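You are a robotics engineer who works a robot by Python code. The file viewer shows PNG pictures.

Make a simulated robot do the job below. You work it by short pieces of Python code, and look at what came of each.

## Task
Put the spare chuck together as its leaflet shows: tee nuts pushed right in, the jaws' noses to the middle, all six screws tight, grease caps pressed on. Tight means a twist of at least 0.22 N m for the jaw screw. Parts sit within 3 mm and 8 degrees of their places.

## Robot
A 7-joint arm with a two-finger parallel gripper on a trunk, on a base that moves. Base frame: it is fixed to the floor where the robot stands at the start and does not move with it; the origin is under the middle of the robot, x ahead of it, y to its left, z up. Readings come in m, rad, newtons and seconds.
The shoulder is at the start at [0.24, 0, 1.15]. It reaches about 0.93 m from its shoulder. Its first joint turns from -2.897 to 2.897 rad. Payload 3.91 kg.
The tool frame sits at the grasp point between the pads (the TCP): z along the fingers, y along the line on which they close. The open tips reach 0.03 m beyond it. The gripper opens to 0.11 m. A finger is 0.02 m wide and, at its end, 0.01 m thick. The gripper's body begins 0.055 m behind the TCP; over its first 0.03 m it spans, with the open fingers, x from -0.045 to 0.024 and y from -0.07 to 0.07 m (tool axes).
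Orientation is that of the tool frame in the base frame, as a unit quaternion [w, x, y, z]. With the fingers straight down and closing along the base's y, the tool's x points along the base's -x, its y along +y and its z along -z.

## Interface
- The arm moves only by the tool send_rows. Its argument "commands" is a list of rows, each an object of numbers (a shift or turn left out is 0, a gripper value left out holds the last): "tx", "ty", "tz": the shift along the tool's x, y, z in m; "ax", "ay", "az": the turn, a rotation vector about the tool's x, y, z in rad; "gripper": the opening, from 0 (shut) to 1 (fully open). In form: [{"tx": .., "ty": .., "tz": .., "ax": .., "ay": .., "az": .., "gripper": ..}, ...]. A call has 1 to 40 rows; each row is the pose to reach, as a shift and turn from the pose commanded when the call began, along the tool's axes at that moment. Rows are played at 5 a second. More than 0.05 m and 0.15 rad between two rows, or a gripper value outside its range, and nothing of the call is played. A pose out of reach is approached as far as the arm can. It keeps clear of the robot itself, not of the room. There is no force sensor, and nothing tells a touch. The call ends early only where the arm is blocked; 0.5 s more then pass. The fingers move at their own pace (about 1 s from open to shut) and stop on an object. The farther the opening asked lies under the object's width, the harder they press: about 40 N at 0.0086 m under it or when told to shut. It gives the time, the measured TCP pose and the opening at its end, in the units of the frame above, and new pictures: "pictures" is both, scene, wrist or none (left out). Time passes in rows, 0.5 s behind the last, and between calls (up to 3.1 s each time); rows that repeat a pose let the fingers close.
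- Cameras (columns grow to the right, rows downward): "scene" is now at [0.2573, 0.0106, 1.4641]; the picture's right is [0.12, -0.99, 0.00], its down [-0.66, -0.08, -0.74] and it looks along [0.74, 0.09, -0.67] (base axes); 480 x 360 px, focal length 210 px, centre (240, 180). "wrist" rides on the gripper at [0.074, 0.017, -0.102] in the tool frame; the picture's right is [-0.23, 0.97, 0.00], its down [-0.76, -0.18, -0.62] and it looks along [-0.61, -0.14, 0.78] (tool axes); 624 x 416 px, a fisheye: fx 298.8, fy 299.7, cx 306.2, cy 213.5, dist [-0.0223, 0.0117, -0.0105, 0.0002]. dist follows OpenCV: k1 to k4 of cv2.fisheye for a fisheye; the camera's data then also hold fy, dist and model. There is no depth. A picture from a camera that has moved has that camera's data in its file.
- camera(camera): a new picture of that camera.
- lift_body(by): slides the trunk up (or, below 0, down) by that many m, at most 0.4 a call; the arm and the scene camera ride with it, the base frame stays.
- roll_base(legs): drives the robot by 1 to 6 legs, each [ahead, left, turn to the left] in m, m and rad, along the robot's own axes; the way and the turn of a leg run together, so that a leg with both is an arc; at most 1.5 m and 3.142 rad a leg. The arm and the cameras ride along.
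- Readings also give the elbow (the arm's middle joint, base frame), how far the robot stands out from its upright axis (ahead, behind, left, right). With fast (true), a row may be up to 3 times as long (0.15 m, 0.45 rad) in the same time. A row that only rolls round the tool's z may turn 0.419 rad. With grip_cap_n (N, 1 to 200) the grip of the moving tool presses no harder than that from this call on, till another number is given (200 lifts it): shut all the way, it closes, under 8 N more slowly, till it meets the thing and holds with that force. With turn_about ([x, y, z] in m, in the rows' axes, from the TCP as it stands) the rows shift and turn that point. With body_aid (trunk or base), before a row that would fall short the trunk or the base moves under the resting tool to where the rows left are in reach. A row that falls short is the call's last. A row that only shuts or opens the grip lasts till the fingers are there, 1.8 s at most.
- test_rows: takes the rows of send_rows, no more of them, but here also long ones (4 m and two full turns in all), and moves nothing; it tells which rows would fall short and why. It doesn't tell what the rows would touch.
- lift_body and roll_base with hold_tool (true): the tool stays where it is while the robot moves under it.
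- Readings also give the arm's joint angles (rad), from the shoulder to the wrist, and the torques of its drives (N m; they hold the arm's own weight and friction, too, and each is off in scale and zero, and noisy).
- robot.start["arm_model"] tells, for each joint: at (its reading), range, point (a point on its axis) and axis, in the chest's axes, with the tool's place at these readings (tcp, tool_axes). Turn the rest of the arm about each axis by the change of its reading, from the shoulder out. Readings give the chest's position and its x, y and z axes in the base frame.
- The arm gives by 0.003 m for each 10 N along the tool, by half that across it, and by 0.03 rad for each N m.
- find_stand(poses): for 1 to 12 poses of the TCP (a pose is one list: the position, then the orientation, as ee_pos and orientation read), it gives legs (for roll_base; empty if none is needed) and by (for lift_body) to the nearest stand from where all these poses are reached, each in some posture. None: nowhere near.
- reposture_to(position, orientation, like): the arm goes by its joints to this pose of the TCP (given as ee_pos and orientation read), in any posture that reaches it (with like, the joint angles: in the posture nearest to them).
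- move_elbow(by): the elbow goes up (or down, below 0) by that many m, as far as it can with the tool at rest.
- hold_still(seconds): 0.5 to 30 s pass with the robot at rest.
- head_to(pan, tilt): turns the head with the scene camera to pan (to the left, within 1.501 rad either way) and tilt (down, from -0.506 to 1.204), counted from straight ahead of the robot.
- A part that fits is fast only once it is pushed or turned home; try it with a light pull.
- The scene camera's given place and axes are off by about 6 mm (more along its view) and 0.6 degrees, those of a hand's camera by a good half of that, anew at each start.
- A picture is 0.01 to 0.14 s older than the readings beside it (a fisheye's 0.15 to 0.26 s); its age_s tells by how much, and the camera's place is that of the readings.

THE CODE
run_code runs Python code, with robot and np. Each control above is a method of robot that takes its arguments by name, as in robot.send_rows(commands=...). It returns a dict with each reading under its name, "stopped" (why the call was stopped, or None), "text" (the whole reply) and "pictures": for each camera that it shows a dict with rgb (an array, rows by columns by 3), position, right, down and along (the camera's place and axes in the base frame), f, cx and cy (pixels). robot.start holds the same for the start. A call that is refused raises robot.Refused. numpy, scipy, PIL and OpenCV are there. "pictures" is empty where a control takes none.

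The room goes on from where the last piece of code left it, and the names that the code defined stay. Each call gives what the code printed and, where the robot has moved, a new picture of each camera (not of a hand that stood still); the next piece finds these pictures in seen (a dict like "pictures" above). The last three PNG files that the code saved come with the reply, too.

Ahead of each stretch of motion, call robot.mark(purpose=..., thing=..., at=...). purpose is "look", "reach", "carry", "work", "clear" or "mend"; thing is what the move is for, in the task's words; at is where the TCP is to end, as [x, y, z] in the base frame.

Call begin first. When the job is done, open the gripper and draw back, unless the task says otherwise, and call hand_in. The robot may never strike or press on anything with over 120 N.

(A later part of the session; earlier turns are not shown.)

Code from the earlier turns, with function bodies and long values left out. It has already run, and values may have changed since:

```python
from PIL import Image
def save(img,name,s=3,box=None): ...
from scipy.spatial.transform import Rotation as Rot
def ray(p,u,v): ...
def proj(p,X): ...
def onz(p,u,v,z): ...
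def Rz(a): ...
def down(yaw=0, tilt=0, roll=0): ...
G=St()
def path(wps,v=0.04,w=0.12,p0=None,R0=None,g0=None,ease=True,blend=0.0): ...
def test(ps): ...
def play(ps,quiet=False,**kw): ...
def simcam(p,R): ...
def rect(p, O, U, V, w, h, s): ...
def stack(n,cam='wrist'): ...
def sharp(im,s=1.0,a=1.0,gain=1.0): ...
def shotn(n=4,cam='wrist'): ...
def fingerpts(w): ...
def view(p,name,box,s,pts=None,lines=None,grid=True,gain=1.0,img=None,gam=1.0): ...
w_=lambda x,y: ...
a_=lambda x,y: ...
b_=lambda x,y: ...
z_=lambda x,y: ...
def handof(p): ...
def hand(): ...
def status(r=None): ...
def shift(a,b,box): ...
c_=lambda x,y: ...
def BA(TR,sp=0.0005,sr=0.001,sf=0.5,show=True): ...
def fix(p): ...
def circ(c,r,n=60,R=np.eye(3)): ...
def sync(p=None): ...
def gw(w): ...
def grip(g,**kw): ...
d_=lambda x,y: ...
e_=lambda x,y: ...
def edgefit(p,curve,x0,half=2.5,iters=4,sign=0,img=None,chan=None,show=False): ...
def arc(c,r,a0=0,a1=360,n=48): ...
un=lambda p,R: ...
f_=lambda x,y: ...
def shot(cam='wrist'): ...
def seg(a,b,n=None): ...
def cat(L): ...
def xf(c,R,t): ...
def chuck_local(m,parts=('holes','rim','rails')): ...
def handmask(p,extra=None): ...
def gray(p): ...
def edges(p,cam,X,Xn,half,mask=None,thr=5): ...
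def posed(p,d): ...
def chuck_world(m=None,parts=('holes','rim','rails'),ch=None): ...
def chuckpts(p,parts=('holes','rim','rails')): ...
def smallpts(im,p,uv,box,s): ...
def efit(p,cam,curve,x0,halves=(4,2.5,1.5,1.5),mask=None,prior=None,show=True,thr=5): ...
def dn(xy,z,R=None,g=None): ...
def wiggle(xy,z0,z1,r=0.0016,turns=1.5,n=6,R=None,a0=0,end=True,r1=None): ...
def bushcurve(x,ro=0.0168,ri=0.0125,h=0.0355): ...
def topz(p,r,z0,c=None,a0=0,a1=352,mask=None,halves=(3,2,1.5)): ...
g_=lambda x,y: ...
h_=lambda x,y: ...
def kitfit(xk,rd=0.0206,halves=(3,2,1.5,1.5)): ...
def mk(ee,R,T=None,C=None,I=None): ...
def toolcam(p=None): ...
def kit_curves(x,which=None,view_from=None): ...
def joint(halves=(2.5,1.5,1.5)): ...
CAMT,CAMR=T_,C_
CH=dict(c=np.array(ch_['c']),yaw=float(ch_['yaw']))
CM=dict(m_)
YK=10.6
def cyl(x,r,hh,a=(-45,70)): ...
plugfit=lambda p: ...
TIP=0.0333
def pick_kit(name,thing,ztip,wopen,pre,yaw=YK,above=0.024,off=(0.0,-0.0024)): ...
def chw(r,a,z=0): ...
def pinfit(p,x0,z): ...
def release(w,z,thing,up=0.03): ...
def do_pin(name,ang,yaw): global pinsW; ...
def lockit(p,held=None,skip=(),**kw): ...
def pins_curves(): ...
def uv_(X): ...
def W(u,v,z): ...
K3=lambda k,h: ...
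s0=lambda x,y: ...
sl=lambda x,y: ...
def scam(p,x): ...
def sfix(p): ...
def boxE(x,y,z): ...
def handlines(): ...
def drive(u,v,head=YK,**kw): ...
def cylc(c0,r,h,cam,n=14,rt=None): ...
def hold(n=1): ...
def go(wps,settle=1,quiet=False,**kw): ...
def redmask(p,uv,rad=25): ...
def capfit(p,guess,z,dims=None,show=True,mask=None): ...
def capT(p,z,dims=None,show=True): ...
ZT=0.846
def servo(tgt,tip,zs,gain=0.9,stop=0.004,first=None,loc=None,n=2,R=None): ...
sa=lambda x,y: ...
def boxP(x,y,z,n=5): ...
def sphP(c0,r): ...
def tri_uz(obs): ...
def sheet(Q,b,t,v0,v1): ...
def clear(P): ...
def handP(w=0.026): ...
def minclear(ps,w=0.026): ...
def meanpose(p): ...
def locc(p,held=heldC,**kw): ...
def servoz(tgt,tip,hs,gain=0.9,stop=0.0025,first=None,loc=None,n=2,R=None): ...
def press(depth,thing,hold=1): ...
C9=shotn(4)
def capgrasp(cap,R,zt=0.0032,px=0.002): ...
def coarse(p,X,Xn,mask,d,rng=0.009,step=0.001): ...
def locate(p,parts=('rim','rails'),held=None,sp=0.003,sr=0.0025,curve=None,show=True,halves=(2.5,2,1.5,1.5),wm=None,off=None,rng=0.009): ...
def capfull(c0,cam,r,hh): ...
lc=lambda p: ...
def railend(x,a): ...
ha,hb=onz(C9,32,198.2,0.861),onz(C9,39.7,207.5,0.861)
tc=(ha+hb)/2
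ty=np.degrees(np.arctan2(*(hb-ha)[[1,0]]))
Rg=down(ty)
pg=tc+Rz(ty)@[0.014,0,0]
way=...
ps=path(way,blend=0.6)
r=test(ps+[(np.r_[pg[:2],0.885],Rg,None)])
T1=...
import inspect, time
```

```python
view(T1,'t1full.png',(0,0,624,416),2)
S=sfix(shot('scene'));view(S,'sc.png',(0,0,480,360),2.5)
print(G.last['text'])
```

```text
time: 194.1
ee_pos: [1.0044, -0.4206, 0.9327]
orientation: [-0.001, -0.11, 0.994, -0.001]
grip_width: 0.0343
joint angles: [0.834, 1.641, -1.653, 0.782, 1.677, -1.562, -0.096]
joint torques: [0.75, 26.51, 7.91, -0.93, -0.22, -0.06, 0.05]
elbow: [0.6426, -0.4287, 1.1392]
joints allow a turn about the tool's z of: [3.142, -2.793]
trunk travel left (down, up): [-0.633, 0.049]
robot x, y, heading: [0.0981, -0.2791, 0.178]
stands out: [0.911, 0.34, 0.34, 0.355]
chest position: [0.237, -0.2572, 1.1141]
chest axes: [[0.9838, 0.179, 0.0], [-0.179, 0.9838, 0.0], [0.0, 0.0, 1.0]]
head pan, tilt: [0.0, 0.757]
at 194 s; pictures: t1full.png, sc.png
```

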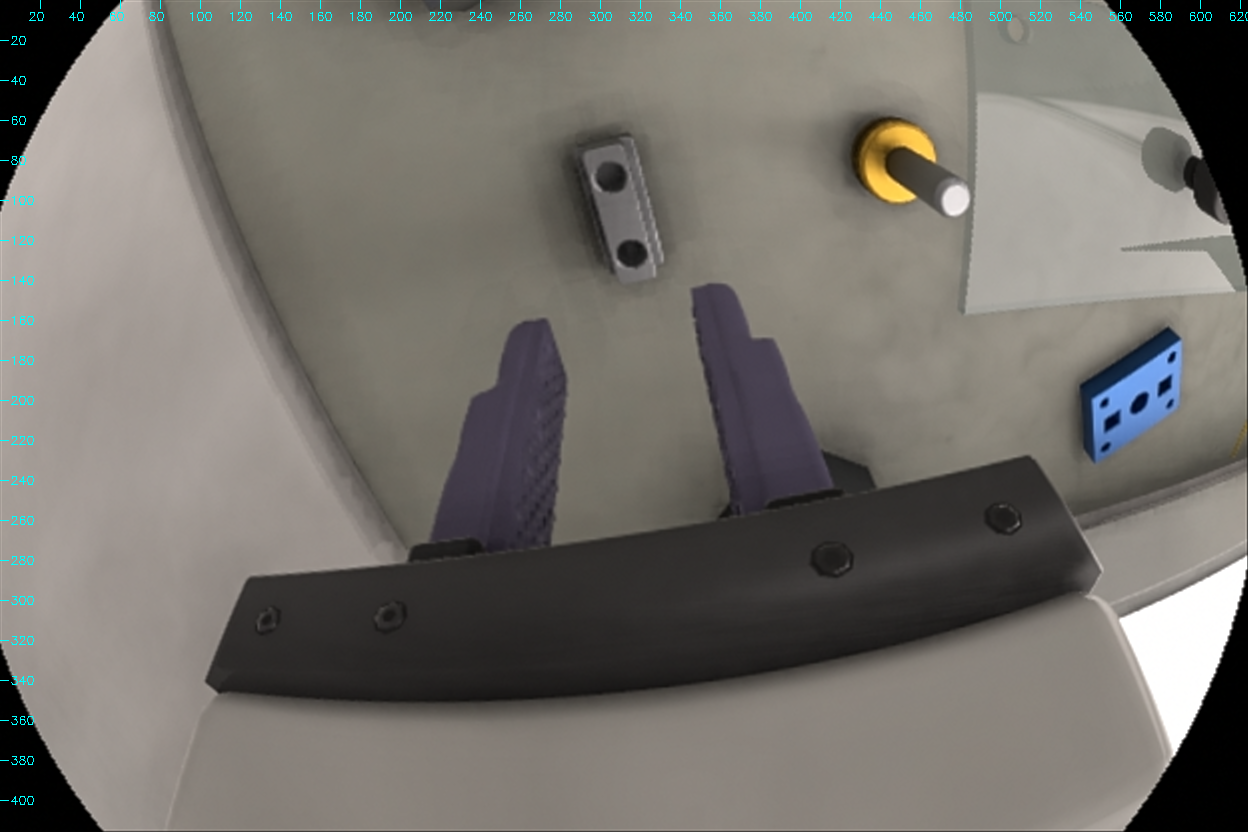

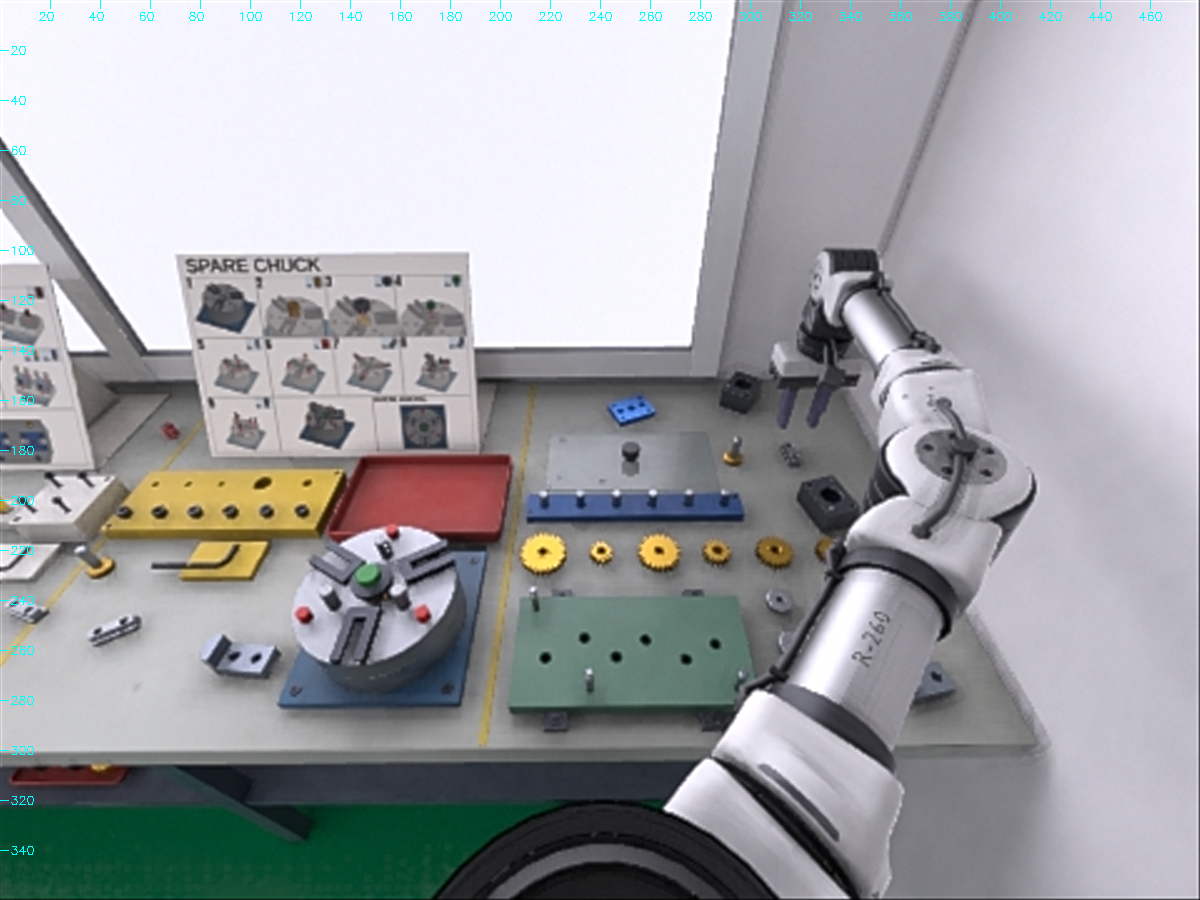

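```python
NM=dict(L=0.022,s=0.0125,wn=0.006,wb=0.0095,H=0.0155,hf=0.005,rh=0.005)
def nut_local(m,parts=('holes','top')):
    L,s,wn,wb,H,hf,rh=[m[k] for k in('L','s','wn','wb','H','hf','rh')];o=[]
    if 'holes' in parts: o+=[arc([s,0,H],rh,0,345,24),arc([-s,0,H],rh,0,345,24)]
    if 'top' in parts: o+=[seg([-L,wn,H],[L,wn,H],16),seg([-L,-wn,H],[L,-wn,H],16),seg([L,-wn*.8,H],[L,wn*.8,H],6),seg([-L,-wn*.8,H],[-L,wn*.8,H],6)]
    if 'fl+' in parts: o+=[seg([-L,wb,hf],[L,wb,hf],16)]
    if 'fl-' in parts: o+=[seg([-L,-wb,hf],[L,-wb,hf],16)]
    if 'b-x' in parts: o+=[seg([-L,-wb,0],[-L,wb,0],8)]
    return cat(o)
def nut_wire(m):
    L,s,wn,wb,H,hf,rh=[m[k] for k in('L','s','wn','wb','H','hf','rh')]
    prof=lambda x:np.array([[x,-wb,0],[x,-wb,hf],[x,-wn,hf],[x,-wn,H],[x,wn,H],[x,wn,hf],[x,wb,hf],[x,wb,0],[x,-wb,0]])
    a,b=prof(-L),prof(L)
    return [a,b]+[np.array([a[i],b[i]]) for i in(1,3,4,6)]+[circ(np.array([s,0,H]),rh),circ(np.array([-s,0,H]),rh)]
h1=onz(T1,305.3,88.3,ZT+0.0155);h2=onz(T1,315.8,126.6,ZT+0.0155)
print(h1,h2,np.linalg.norm(h1-h2),np.degrees(np.arctan2(*(h2-h1)[1::-1])),YK)
c0=(h1+h2)/2
keys=['L','s','wn','rh']
def cv(x):
    m=dict(NM,**dict(zip(keys,x[3:])));return xf(nut_local(m),Rz(x[2]*1e3),np.array([x[0],x[1],ZT]))
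x=efit(T1,T1,cv,[c0[0],c0[1],np.degrees(np.arctan2(*(h2-h1)[1::-1]))/1e3]+[NM[k] for k in keys],halves=(2.5,2,1.5,1.5))
m=dict(NM,**dict(zip(keys,x[3:])))
view(T1,'t1.png',(270,50,350,160),9,lines=[proj(T1,w@Rz(x[2]*1e3).T+[x[0],x[1],ZT]) for w in nut_wire(m)],gam=0.7)
print(np.degrees(np.arctan2(-G.R[1,0],-G.R[0,0])))
```

```text
[ 0.9731 -0.4238  0.8615] [ 0.9973 -0.4177  0.8615] 0.02500707552594152 14.170435014929273 10.6
efit n 92 / 92 med px 0.2 x [ 985.26 -420.83   14.22   21.84   12.52    6.09    4.48]
12.66396981243278
at 194 s; pictures: t1.png
```

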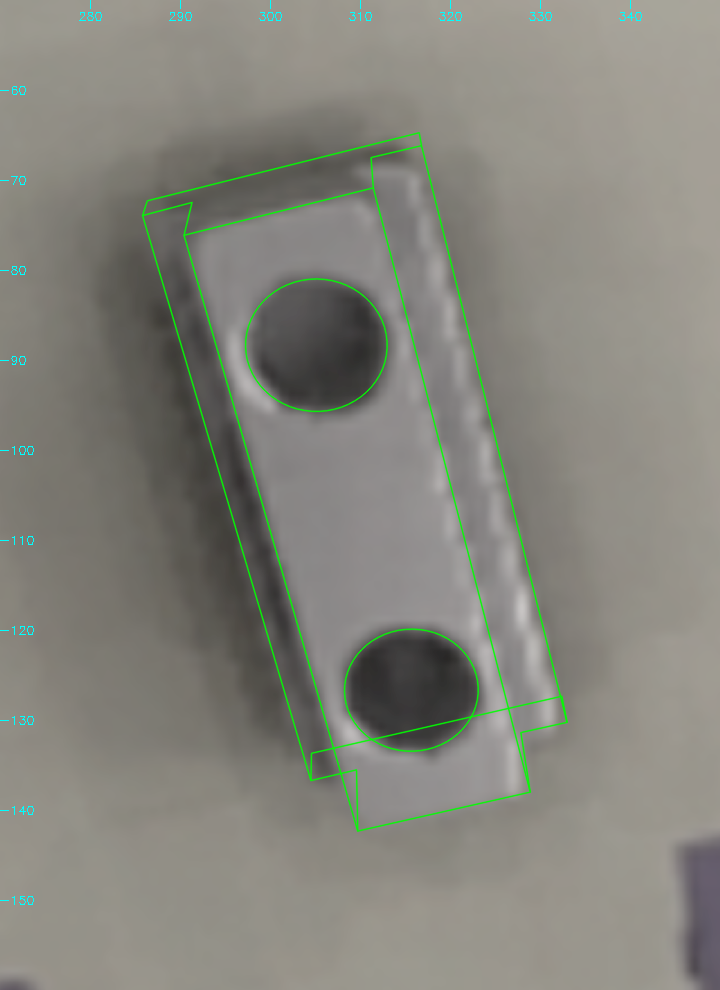

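```python
NM.update(L=0.0218,wn=0.0061,rh=0.0045,hf=0.0057,wb=0.0092)
nc=np.array([x[0],x[1],ZT]);ny=x[2]*1e3
def nut_in_tool(p,x0,parts=('holes','top'),held=None,prior=(.003,.003,.003,.02,.02,.05),halves=(3,2,1.5,1.5),m=None,show=True,mask=None):
    """pose of the nut in the tool frame: x0=(t3, rotvec3 about tool axes); nut z is the tool's -z"""
    T=toolcam();C=nut_local(m or NM,parts);F=np.diag([1.,-1,-1])
    cv=lambda x:xf(C,Rot.from_rotvec(x[3:]).as_matrix()@F,x[:3])
    return efit(p,T,cv,x0,halves=halves,mask=handmask(p,held) if mask is None else mask,prior=prior,show=show)
def nut_show(p,x,name,box,s=8,m=None,gam=0.7):
    F=np.diag([1.,-1,-1]);T=toolcam();R=Rot.from_rotvec(x[3:]).as_matrix()@F
    return view(p,name,box,s,lines=[proj(T,w@R.T+x[:3]) for w in nut_wire(m or NM)],gam=gam)
Rg=down(ny);g=nc+Rz(ny)@[0.018,0,0];zg=ZT+0.008+TIP
off=(T1['true'][0]-G.p)
print(off*1e3,g,zg)
robot.mark(purpose='reach',thing='tee nut',at=[g[0],g[1],zg])
xy=g[:2]-off[:2]*0.5
go([((*xy,zg+0.02),Rg,gw(0.028)),((*xy,zg),Rg,gw(0.028),0.012)],v=0.015)
p=shotn(3);h,R=meanpose(p)
x0=np.r_[R.T@(nc-h),0,0,0];print(x0*1e3)
xn=nut_in_tool(p,x0,prior=(.003,.003,.003,.005,.005,.05))
nut_show(p,xn,'t1.png',(250,90,370,210))
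```

```text
[ 0.4356 -0.7149  1.2349] [ 1.0027 -0.4164  0.846 ] 0.8873
t 195.6 hand [ 1.0037 -0.416   0.8881] hand-cmd mm [1.2 0.1 0.8] read-cmd [ 0.4 -0.8  1.3] rot deg [-0.15  0.1   0.16] w 0.0284 stop None
  q [0.836, 1.576, -1.658, 0.796, 1.632, -1.513, -0.112] tq [0.93, 25.65, 7.83, -0.86, -0.31, 0.07, 0.09] chest z 1.1141
[18.4063 -0.181  42.012   0.      0.      0.    ]
efit n 86 / 92 med px 0.29 x [18.08  0.49 41.49  0.33  0.27  2.18]
at 196 s; pictures: scene, wrist, t1.png
```

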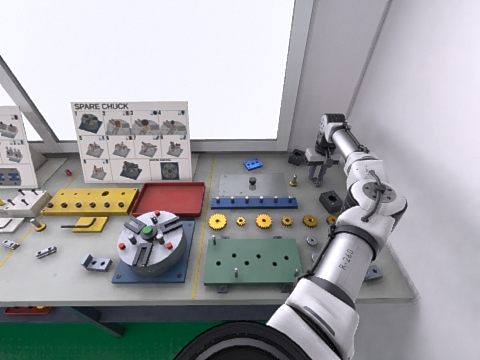

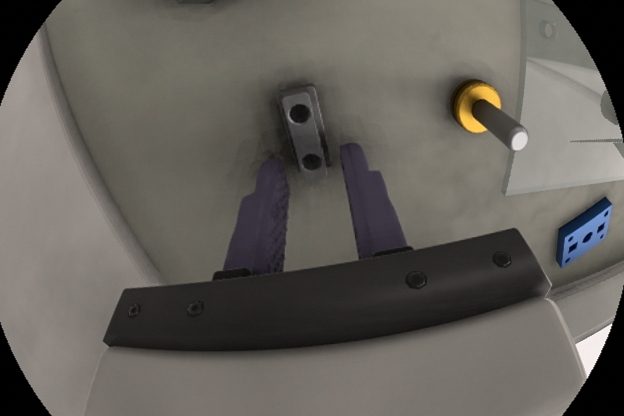

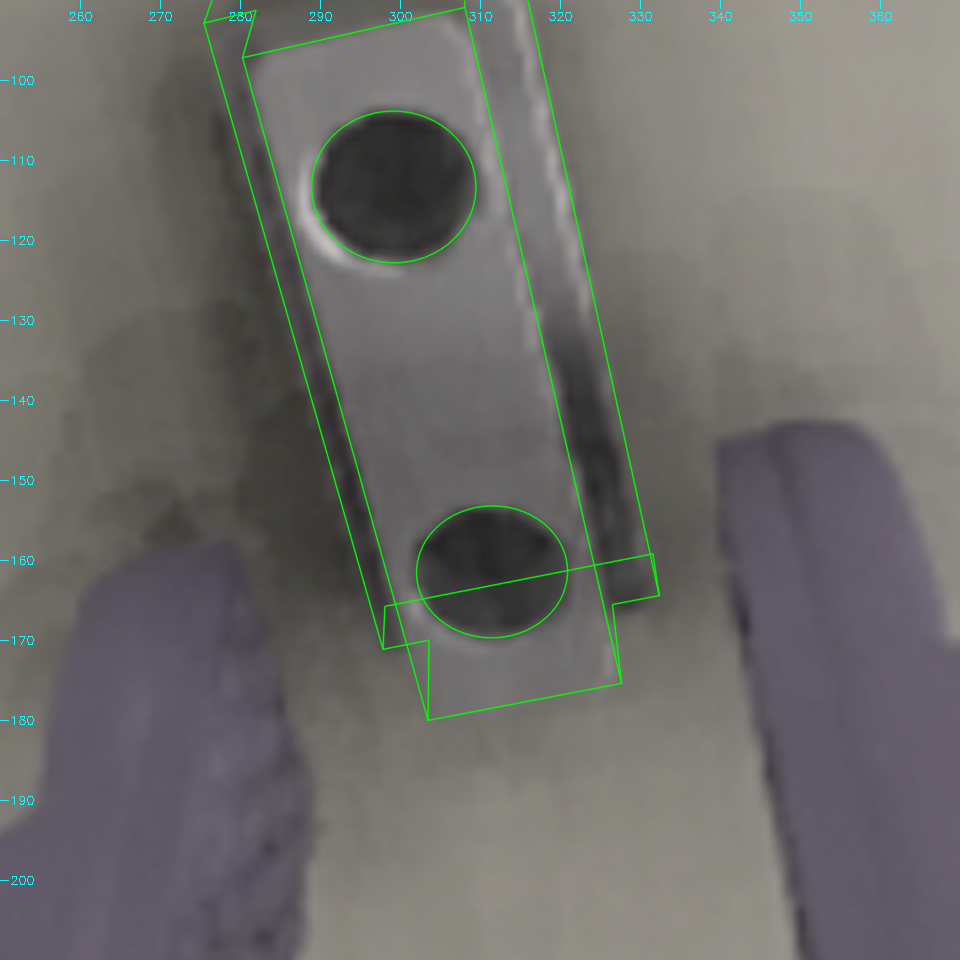

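```python
T2=p
T=toolcam()
def ont(u,v,ax,val):
    o,d=ray(T,u,v);return o+d*(val-o[ax])/d[ax]
print('finger corner',ont(339.5,144.5,1,0.0142)*1e3,ont(279,157.5,1,-0.0142)*1e3)
print('flange far edge',ont(329.5,166.3,0,xn[0]-0.0218)*1e3, 'top far edge',ont(315,177.6,0,xn[0]-0.0218)*1e3)
grip(0.0)
p=shotn(4);h,R=meanpose(p);T3=p
xn=nut_in_tool(p,xn,prior=(.003,.003,.003,.02,.02,.05))
nut_show(p,xn,'t1.png',(250,70,370,200))
view(p,'t2.png',(250,70,370,200),8,gam=0.7)
```

```text
finger corner [ 47.9083  14.2    -47.6757] [ 10.8315 -14.2     26.8563]
flange far edge [-3.7199  8.041  34.3687] top far edge [-3.7199  0.2028 26.1356]
t 196.5 hand [ 1.0037 -0.416   0.888 ] hand-cmd mm [1.2 0.  0.7] read-cmd [ 0.3 -0.8  1.3] rot deg [-0.17  0.12  0.16] w 0.0118 stop None
  q [0.836, 1.576, -1.658, 0.796, 1.632, -1.513, -0.112] tq [0.54, 25.99, 7.92, -1.16, -0.21, -0.07, 0.04] chest z 1.1141
efit n 62 / 92 med px 0.2 x [17.72 -0.19 41.4   0.49 -6.57 12.43]
at 197 s; pictures: scene, wrist, t1.png, t2.png
```

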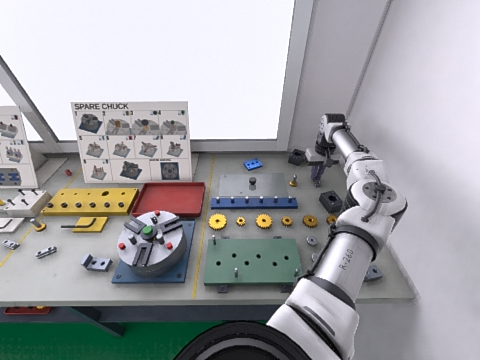

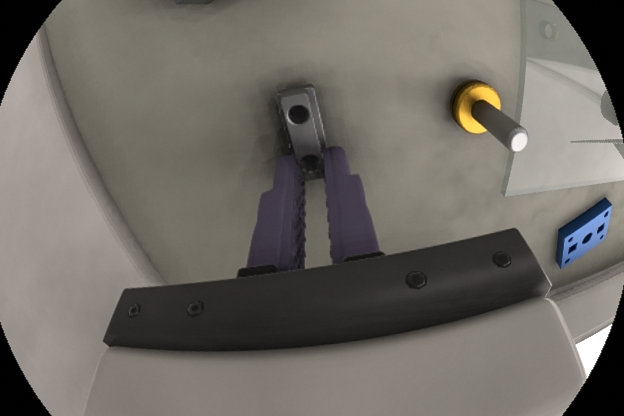

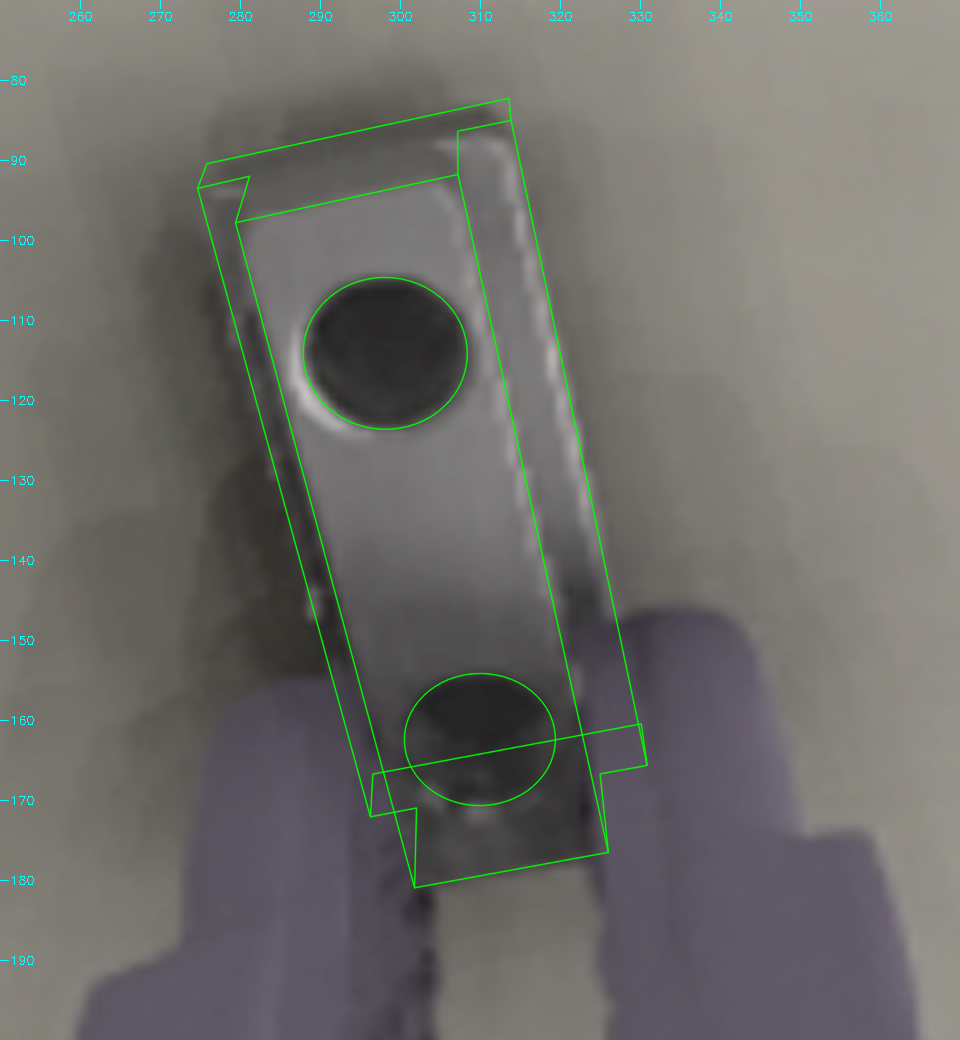

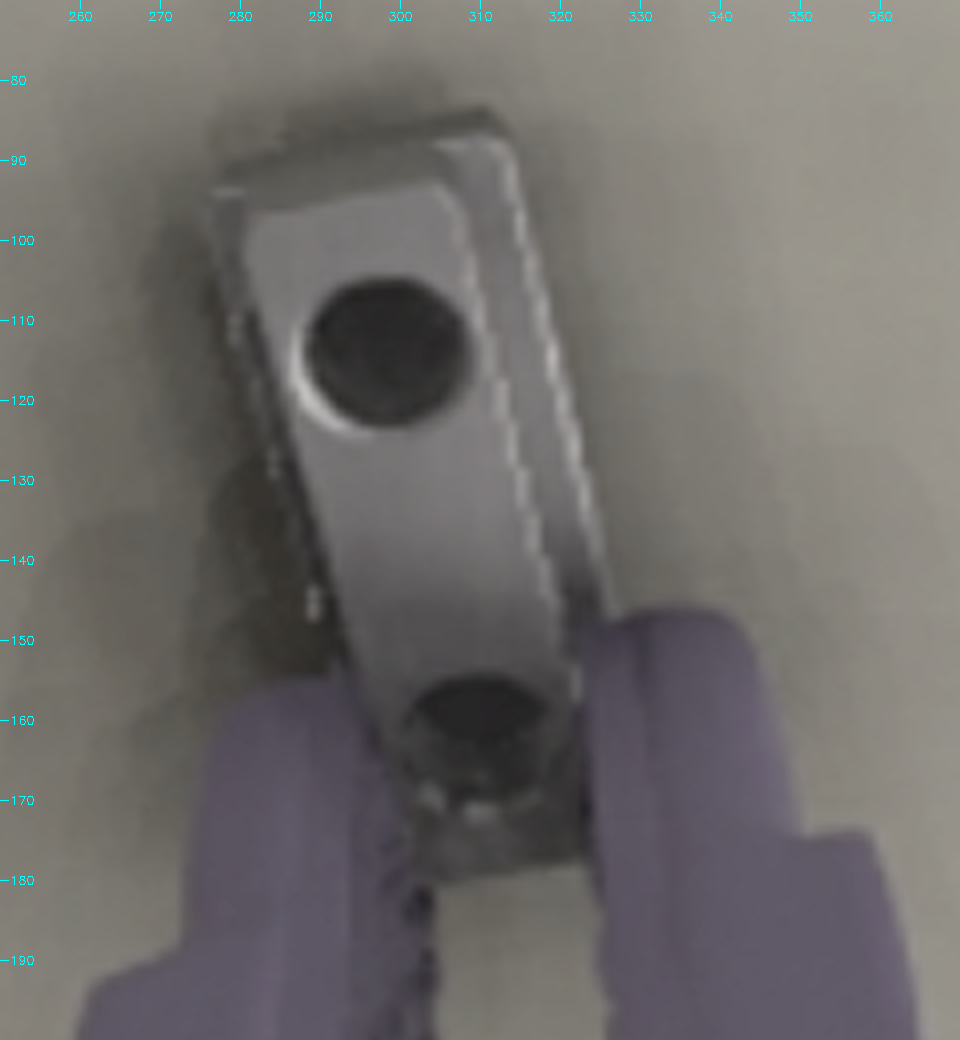

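```python
t1c=np.array([0.5525,0.3765,ZT+0.008])
L=[];M=[]
for p in G.pics:
    if p['cam']!='wrist' or 'position' not in p: continue
    uv=proj(p,t1c);d=t1c-p['position'];D=np.linalg.norm(d);sn=np.linalg.norm(d[:2])/D
    if 10<uv[0]<614 and 10<uv[1]<260 and np.hypot(uv[0]-306,uv[1]-213)<310: L.append((round(300/D*sn/1e3,2),p['id'],uv.round(),round(D,3)))
    for a in(60,180,300):
        m_=chw(0.0857,a,0.005);uv=proj(p,m_);d=m_-p['position'];D=np.linalg.norm(d);f=-(d@(Rz(CH['yaw']+a)[:,0]))/D
        if 10<uv[0]<614 and 10<uv[1]<260 and f>0: M.append((round(300/D*f/1e3,2),p['id'],a,uv.round(),round(D,3)))
print(sorted(L,key=lambda t:-t[0])[:12]);print(sorted(M,key=lambda t:-t[0])[:12])
ims=[]
for t in sorted(L,key=lambda t:-t[0])[:6]:
    u,v=t[2];ims.append(view(G.pics[t[1]],None,(u-30,v-30,u+30,v+30),8,gam=0.7))
Image.fromarray(np.vstack([np.hstack(ims[:3]),np.hstack(ims[3:])])).save('a.png')
ims=[]
for t in sorted(M,key=lambda t:-t[0])[:6]:
    u,v=t[3];ims.append(view(G.pics[t[1]],None,(u-40,v-40,u+40,v+40),6,gam=0.6))
Image.fromarray(np.vstack([np.hstack(ims[:3]),np.hstack(ims[3:])])).save('b.png')
```

```text
[(np.float64(0.81), 6, array([434.,  92.]), np.float64(0.172)), (np.float64(0.64), 5, array([422.,  85.]), np.float64(0.195)), (np.float64(0.61), 4, array([413.,  84.]), np.float64(0.197)), (np.float64(0.57), 60, array([561., 220.]), np.float64(0.455)), (np.float64(0.57), 61, array([556., 220.]), np.float64(0.459)), (np.float64(0.56), 7, array([554.,  71.]), np.float64(0.387)), (np.float64(0.56), 58, array([553., 217.]), np.float64(0.463)), (np.float64(0.56), 59, array([555., 219.]), np.float64(0.461)), (np.float64(0.56), 62, array([555., 215.]), np.float64(0.461)), (np.float64(0.55), 57, array([553., 217.]), np.float64(0.464)), (np.float64(0.54), 56, array([551.,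 209.]), np.float64(0.471)), (np.float64(0.54), 102, array([378., 238.]), np.float64(0.529))]
[(np.float64(0.49), 3, 60, array([110., 220.]), np.float64(0.267)), (np.float64(0.28), 99, 300, array([187., 173.]), np.float64(0.188)), (np.float64(0.27), 104, 300, array([176., 194.]), np.float64(0.176)), (np.float64(0.26), 100, 300, array([182., 173.]), np.float64(0.184)), (np.float64(0.26), 101, 300, array([181., 175.]), np.float64(0.183)), (np.float64(0.26), 102, 300, array([176., 188.]), np.float64(0.178)), (np.float64(0.26), 103, 300, array([176., 188.]), np.float64(0.178)), (np.float64(0.23), 0, 60, array([154., 136.]), np.float64(0.361)), (np.float64(0.13), 60, 180, array([409.,  69.]), np.float64(0.168)), (np.float64(0.11), 59, 180, array([410.,  71.]), np.float64(0.171)), (np.float64(0.11), 61, 180, array([413.,  70.]), np.float64(0.167)), (np.float64(0.1), 57, 180, array([407.,  69.]), np.float64(0.178))]
at 197 s; pictures: a.png, b.png
```

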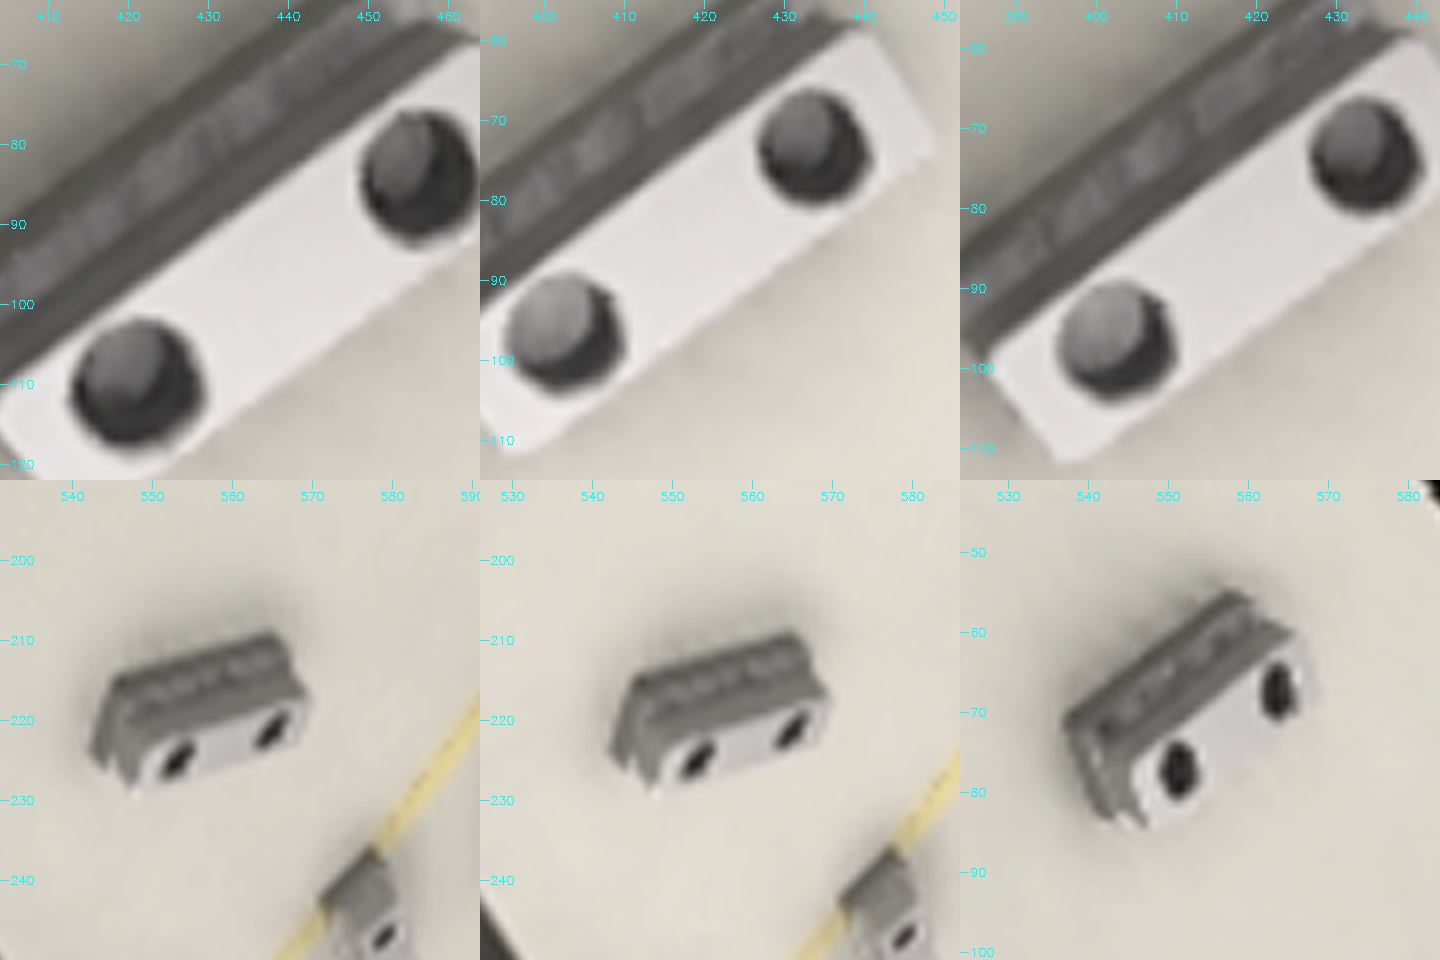

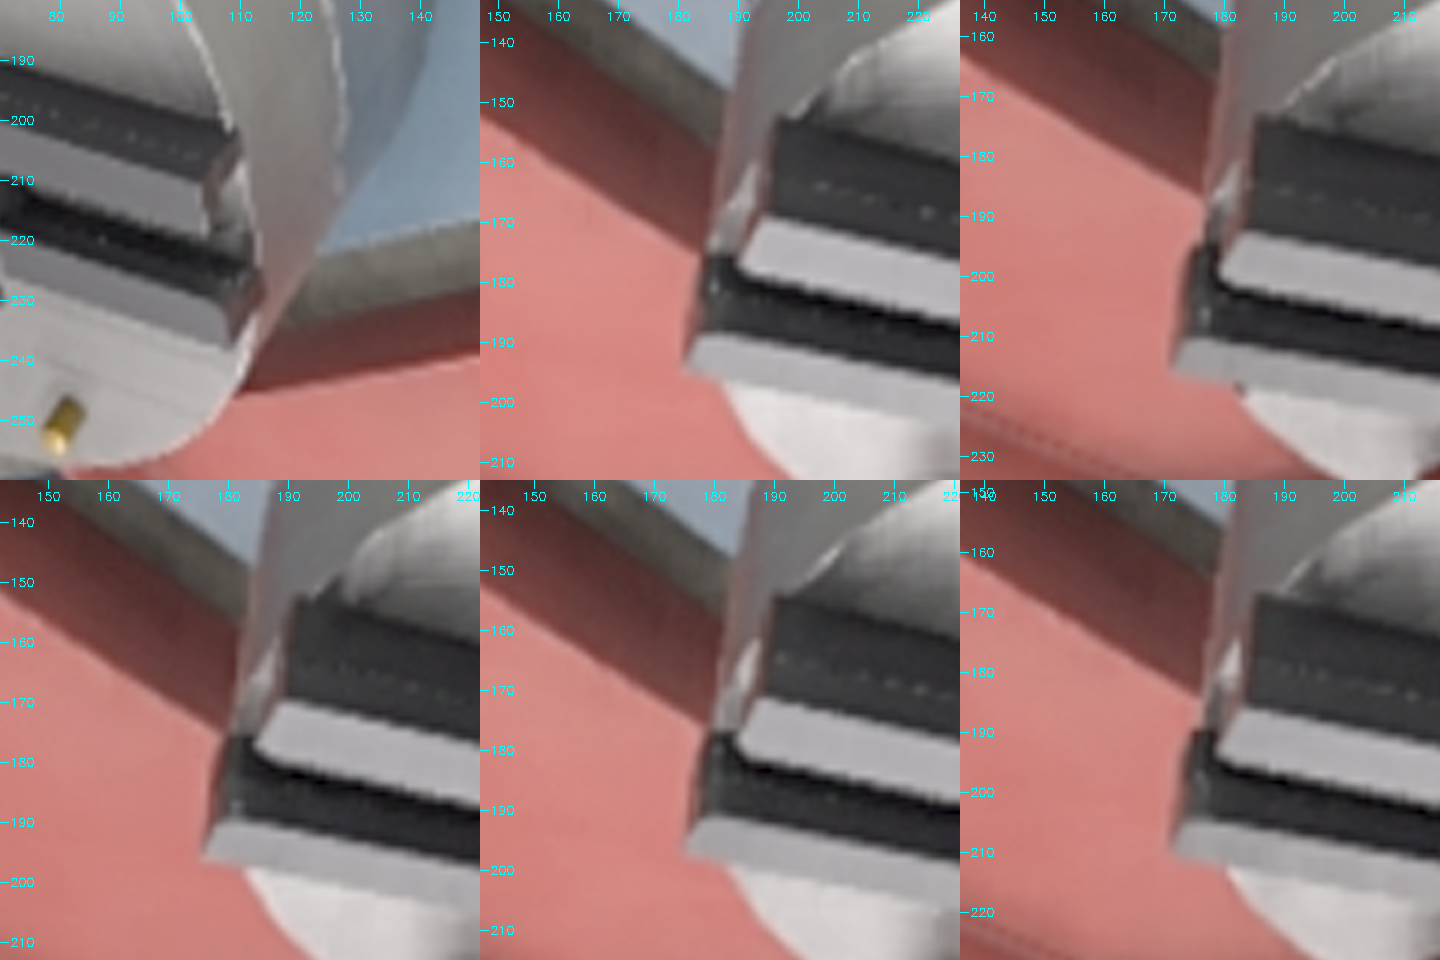

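```python
ids=[4,5,6,7,56,58,60,62]
hA,hB=np.array([0.5607,0.3669]),np.array([0.5442,0.3861]);yw=np.degrees(np.arctan2(*(hB-hA)[::-1]));print(yw)
res={}
ims=[]
for i in ids:
    p=G.pics[i];cam=p
    # which side faces the camera
    sd=np.sign((Rz(yw).T@(p['position']-t1c))[1])
    def crv(x,full):
        m=dict(NM,H=x[4],hf=x[5],wb=x[6]) if full else NM
        L_,s_,wn,wb,H,hf,rh=[m[k] for k in('L','s','wn','wb','H','hf','rh')]
        o=[arc([s_,0,0],rh,0,345,24),arc([-s_,0,0],rh,0,345,24),seg([-L_,sd*wn,0],[L_,sd*wn,0],16)]
        if full: o+=[seg([-L_,sd*wb,-H],[L_,sd*wb,-H],20),seg([-L_,sd*wb,hf-H],[L_,sd*wb,hf-H],20),seg([-L_,sd*wn,hf-H],[L_,sd*wn,hf-H],20)]
        return xf(cat(o),Rz(x[3]*1e3),x[:3])
    x0=np.r_[t1c[:2],ZT+0.0155,yw/1e3]
    x1=efit(p,cam,lambda x:crv(x,0),x0,halves=(6,4,2.5,1.5,1.5),prior=[.005,.005,.002,.01],show=False)
    x2=efit(p,cam,lambda x:crv(x,1),np.r_[x1,0.0155,0.007,0.0092],halves=(2.5,1.5,1.5),prior=[.005,.005,.002,.01,.005,.003,.002],thr=2)
    m=dict(NM,H=x2[4],hf=x2[5],wb=x2[6]);u,v=proj(p,t1c)
    if i in(4,6,7,60):
        k=45 if i in(4,6) else 22.5
        ims.append(view(p,None,(round(u)-int(k*2)//2,round(v)-int(k*2)//2,round(u)-int(k*2)//2+int(k*2),round(v)-int(k*2)//2+int(k*2)),270/k,gam=0.6,lines=[proj(p,(w-[0,0,x2[4]])@Rz(x2[3]*1e3).T+x2[:3]) for w in nut_wire(m)]))
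Image.fromarray(np.vstack([np.hstack(ims[:2]),np.hstack(ims[2:])])).save('a.png')
p=G.pics[99]
def railpt(r,y,z,a=300): return CH['c']+Rz(CH['yaw']+a)@np.array([r,y,z])
sd=np.sign((Rz(CH['yaw']+300).T@(p['position']-CH['c']))[1]);print(sd)
view(p,'b.png',(170,130,270,210),10,gam=0.5,pts=[proj(p,railpt(r,sd*0.01613,z)) for r in(0.06,0.07,0.08,0.0857) for z in(0,0.006,0.007,0.008,0.01216)])
```

```text
130.6749395652615
efit n 123 / 124 med px 0.19 x [551.   376.49 862.79 131.59  12.56   4.95   9.68]
efit n 91 / 124 med px 0.35 x [549.99 376.36 861.56 128.39  16.07   4.81   9.61]
efit n 124 / 124 med px 0.2 x [552.81 376.22 861.67 131.27  13.08   5.48   9.63]
efit n 124 / 124 med px 0.22 x [551.81 379.78 857.36 131.61  13.02   4.44  10.26]
efit n 124 / 124 med px 0.22 x [551.91 378.72 859.89 130.22  13.74   4.52   9.86]
efit n 124 / 124 med px 0.21 x [552.13 378.26 859.95 130.51  13.07   4.39  10.41]
efit n 115 / 124 med px 0.24 x [552.3  376.57 858.08 130.85  12.82   4.06  10.23]
efit n 124 / 124 med px 0.2 x [551.87 378.4  860.12 131.43  13.51   4.25   9.94]
-1.0
at 197 s; pictures: a.png, b.png
```

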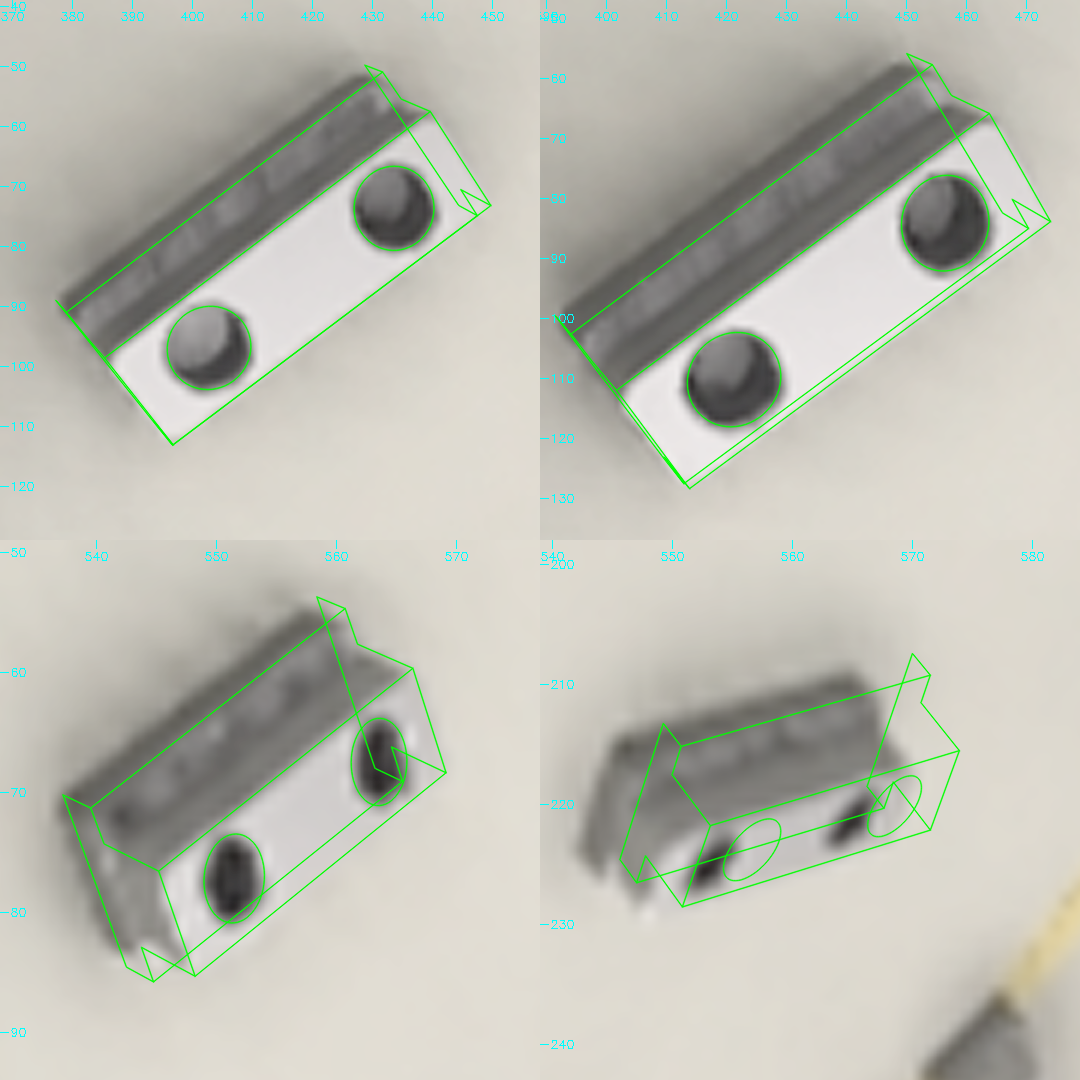

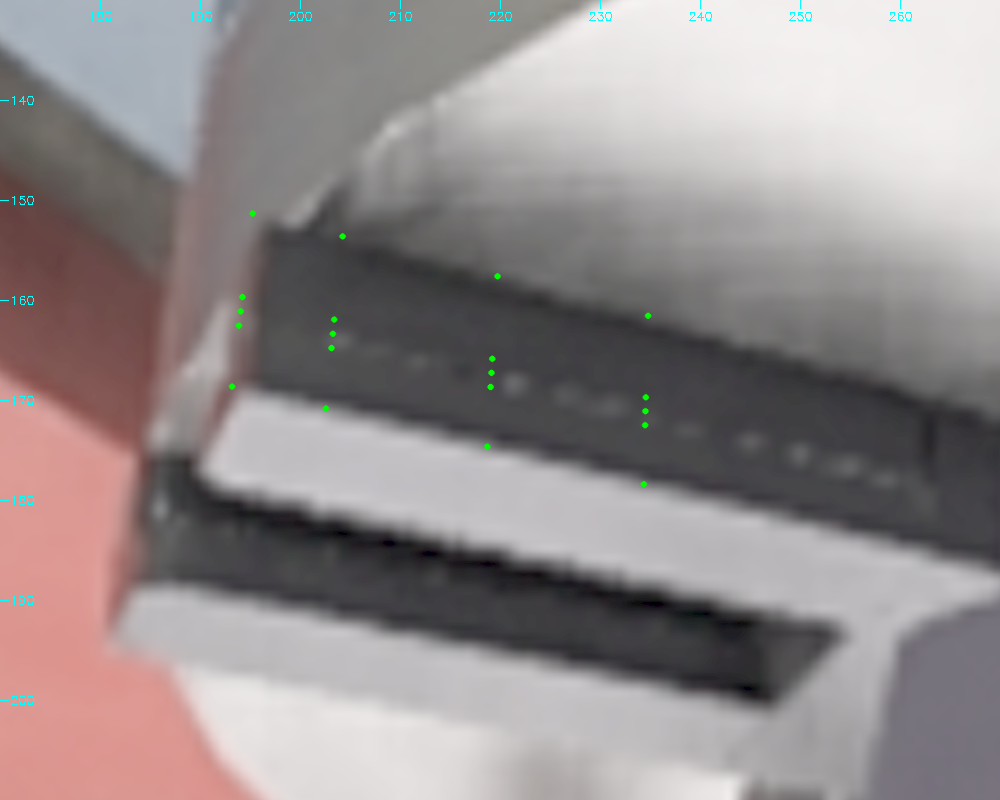

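```python
NM.update(s=0.0127,H=0.0134,hf=0.0053,wb=0.0098,wn=0.0062,L=0.02215,rh=0.00457)
D=[(p['id'],*np.round((p['true'][0]-p['rd'][0])*1e3,1),round((p['true'][0][2]-p['ee'][2])*1e3,1),round(p['true'][0][2],3)) for p in G.pics if 'score' in p and np.linalg.norm(p['true'][0][:2]-CH['c'][:2])<0.1]
D=np.array(D);print(len(D),np.median(D[:,3]),D[:,3].std(),np.percentile(D[:,4],[10,25,50]))
xn=nut_in_tool(T3,xn,prior=(.003,.003,.003,.005,.005,.05));xn2=nut_in_tool(T2,xn,prior=(.003,.003,.003,.005,.005,.05))
a=300;Ri=down(CH['yaw']+a-360)
pre=chw(0.085+0.040+0.008,a,0.0426)
ps=path([((G.p[0],G.p[1],0.93),None,None,0.03),((0.93,-0.33,0.985),down(ny-12)),(chw(0.15,a,0.058),Ri),(pre,Ri,None,0.012)],blend=0.8)
print(len(ps));test(ps)
ps2=path([(chw(0.095,a,0.0426),Ri)],p0=pre,R0=Ri);test(ps+ps2);
```

```text
30 -1.05 1.6972690482720243 [-3.83  -1.825  0.8  ]
efit n 62 / 92 med px 0.19 x [16.83 -0.42 41.32  0.53 -6.84 12.85]
efit n 86 / 92 med px 0.29 x [17.    0.25 41.66  0.84 -6.43  1.36]
17
every row is in reach
every row is in reach
at 197 s; pictures: scene, wrist
```

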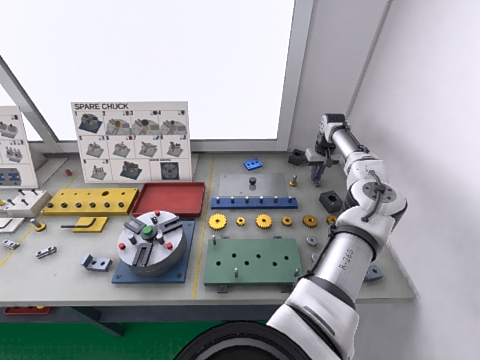

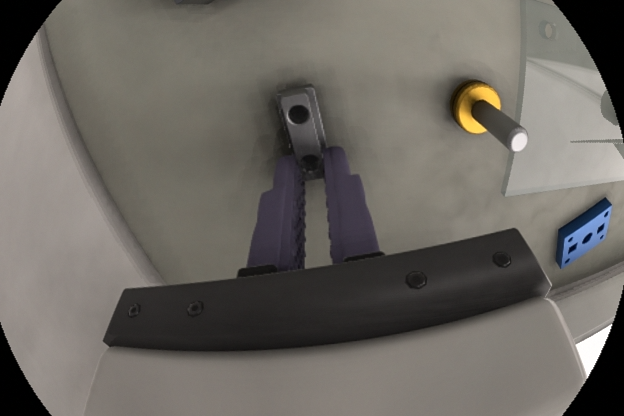

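```python
robot.mark(purpose='carry',thing='tee nut',at=chw(0.099,a,0.0425).tolist())
play(ps+[ps[-1]])
p=shotn(4)
def nut_pts(x,m=None):
    F=np.diag([1.,-1,-1]);R=Rot.from_rotvec(x[3:]).as_matrix()@F
    return np.vstack(nut_wire(m or NM)[:2])@R.T+x[:3]
xn=nut_in_tool(p,xn,prior=(.003,.003,.003,.01,.01,.05))
h,R=locc(p,held=[nut_pts(xn)])
def nutrel(p,xn,a):
    h,R=p['true'];F=np.diag([1.,-1,-1]);Rn=R@Rot.from_rotvec(xn[3:]).as_matrix()@F;c=h+R@xn[:3]
    A=Rz(CH['yaw']+a);nose=A.T@(c+Rn@[NM['L'],0,0]-CH['c']);tail=A.T@(c-Rn@[NM['L'],0,0]-CH['c']);E=A.T@Rn
    print('nose r,y,z',np.round(nose*1e3,2),'tail',np.round(tail*1e3,2),'roll deg',round(np.degrees(E[2,1]),2));return nose,tail
nutrel(p,xn,a)
view(p,'a.png',(150,0,450,200),4,pts=chuckpts(p,('rim','rails')),gam=0.7)
nut_show(p,xn,'b.png',(240,30,370,190),7)
```

```text
t 200.4 hand [ 0.7015 -0.0426  0.9652] hand-cmd mm [-3.   0.  -0.1] read-cmd [-2.1  0.7  1.1] rot deg [0.25 0.02 0.2 ] w 0.0118 stop None
  q [0.754, 1.871, -1.588, 2.1, 1.824, -1.403, 2.363] tq [0.02, 15.13, 9.44, -2.36, -0.27, 0.1, 0.1] chest z 1.1153
efit n 60 / 92 med px 0.21 x [16.92 -0.21 40.98  0.18 -9.17  0.7 ]
locate: good 54 of 64 med px 0.29 true-cmd mm [ 0.06  1.04 -0.66] true-read [ 3.1  1.  -0.6] [-0.01  0.01  0.03] hand [ 0.7046 -0.0416  0.9646]
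nose r,y,z [93.04  0.47  0.89] tail [137.34   0.61   1.15] roll deg -0.12
at 200 s; pictures: scene, wrist, a.png, b.png
```

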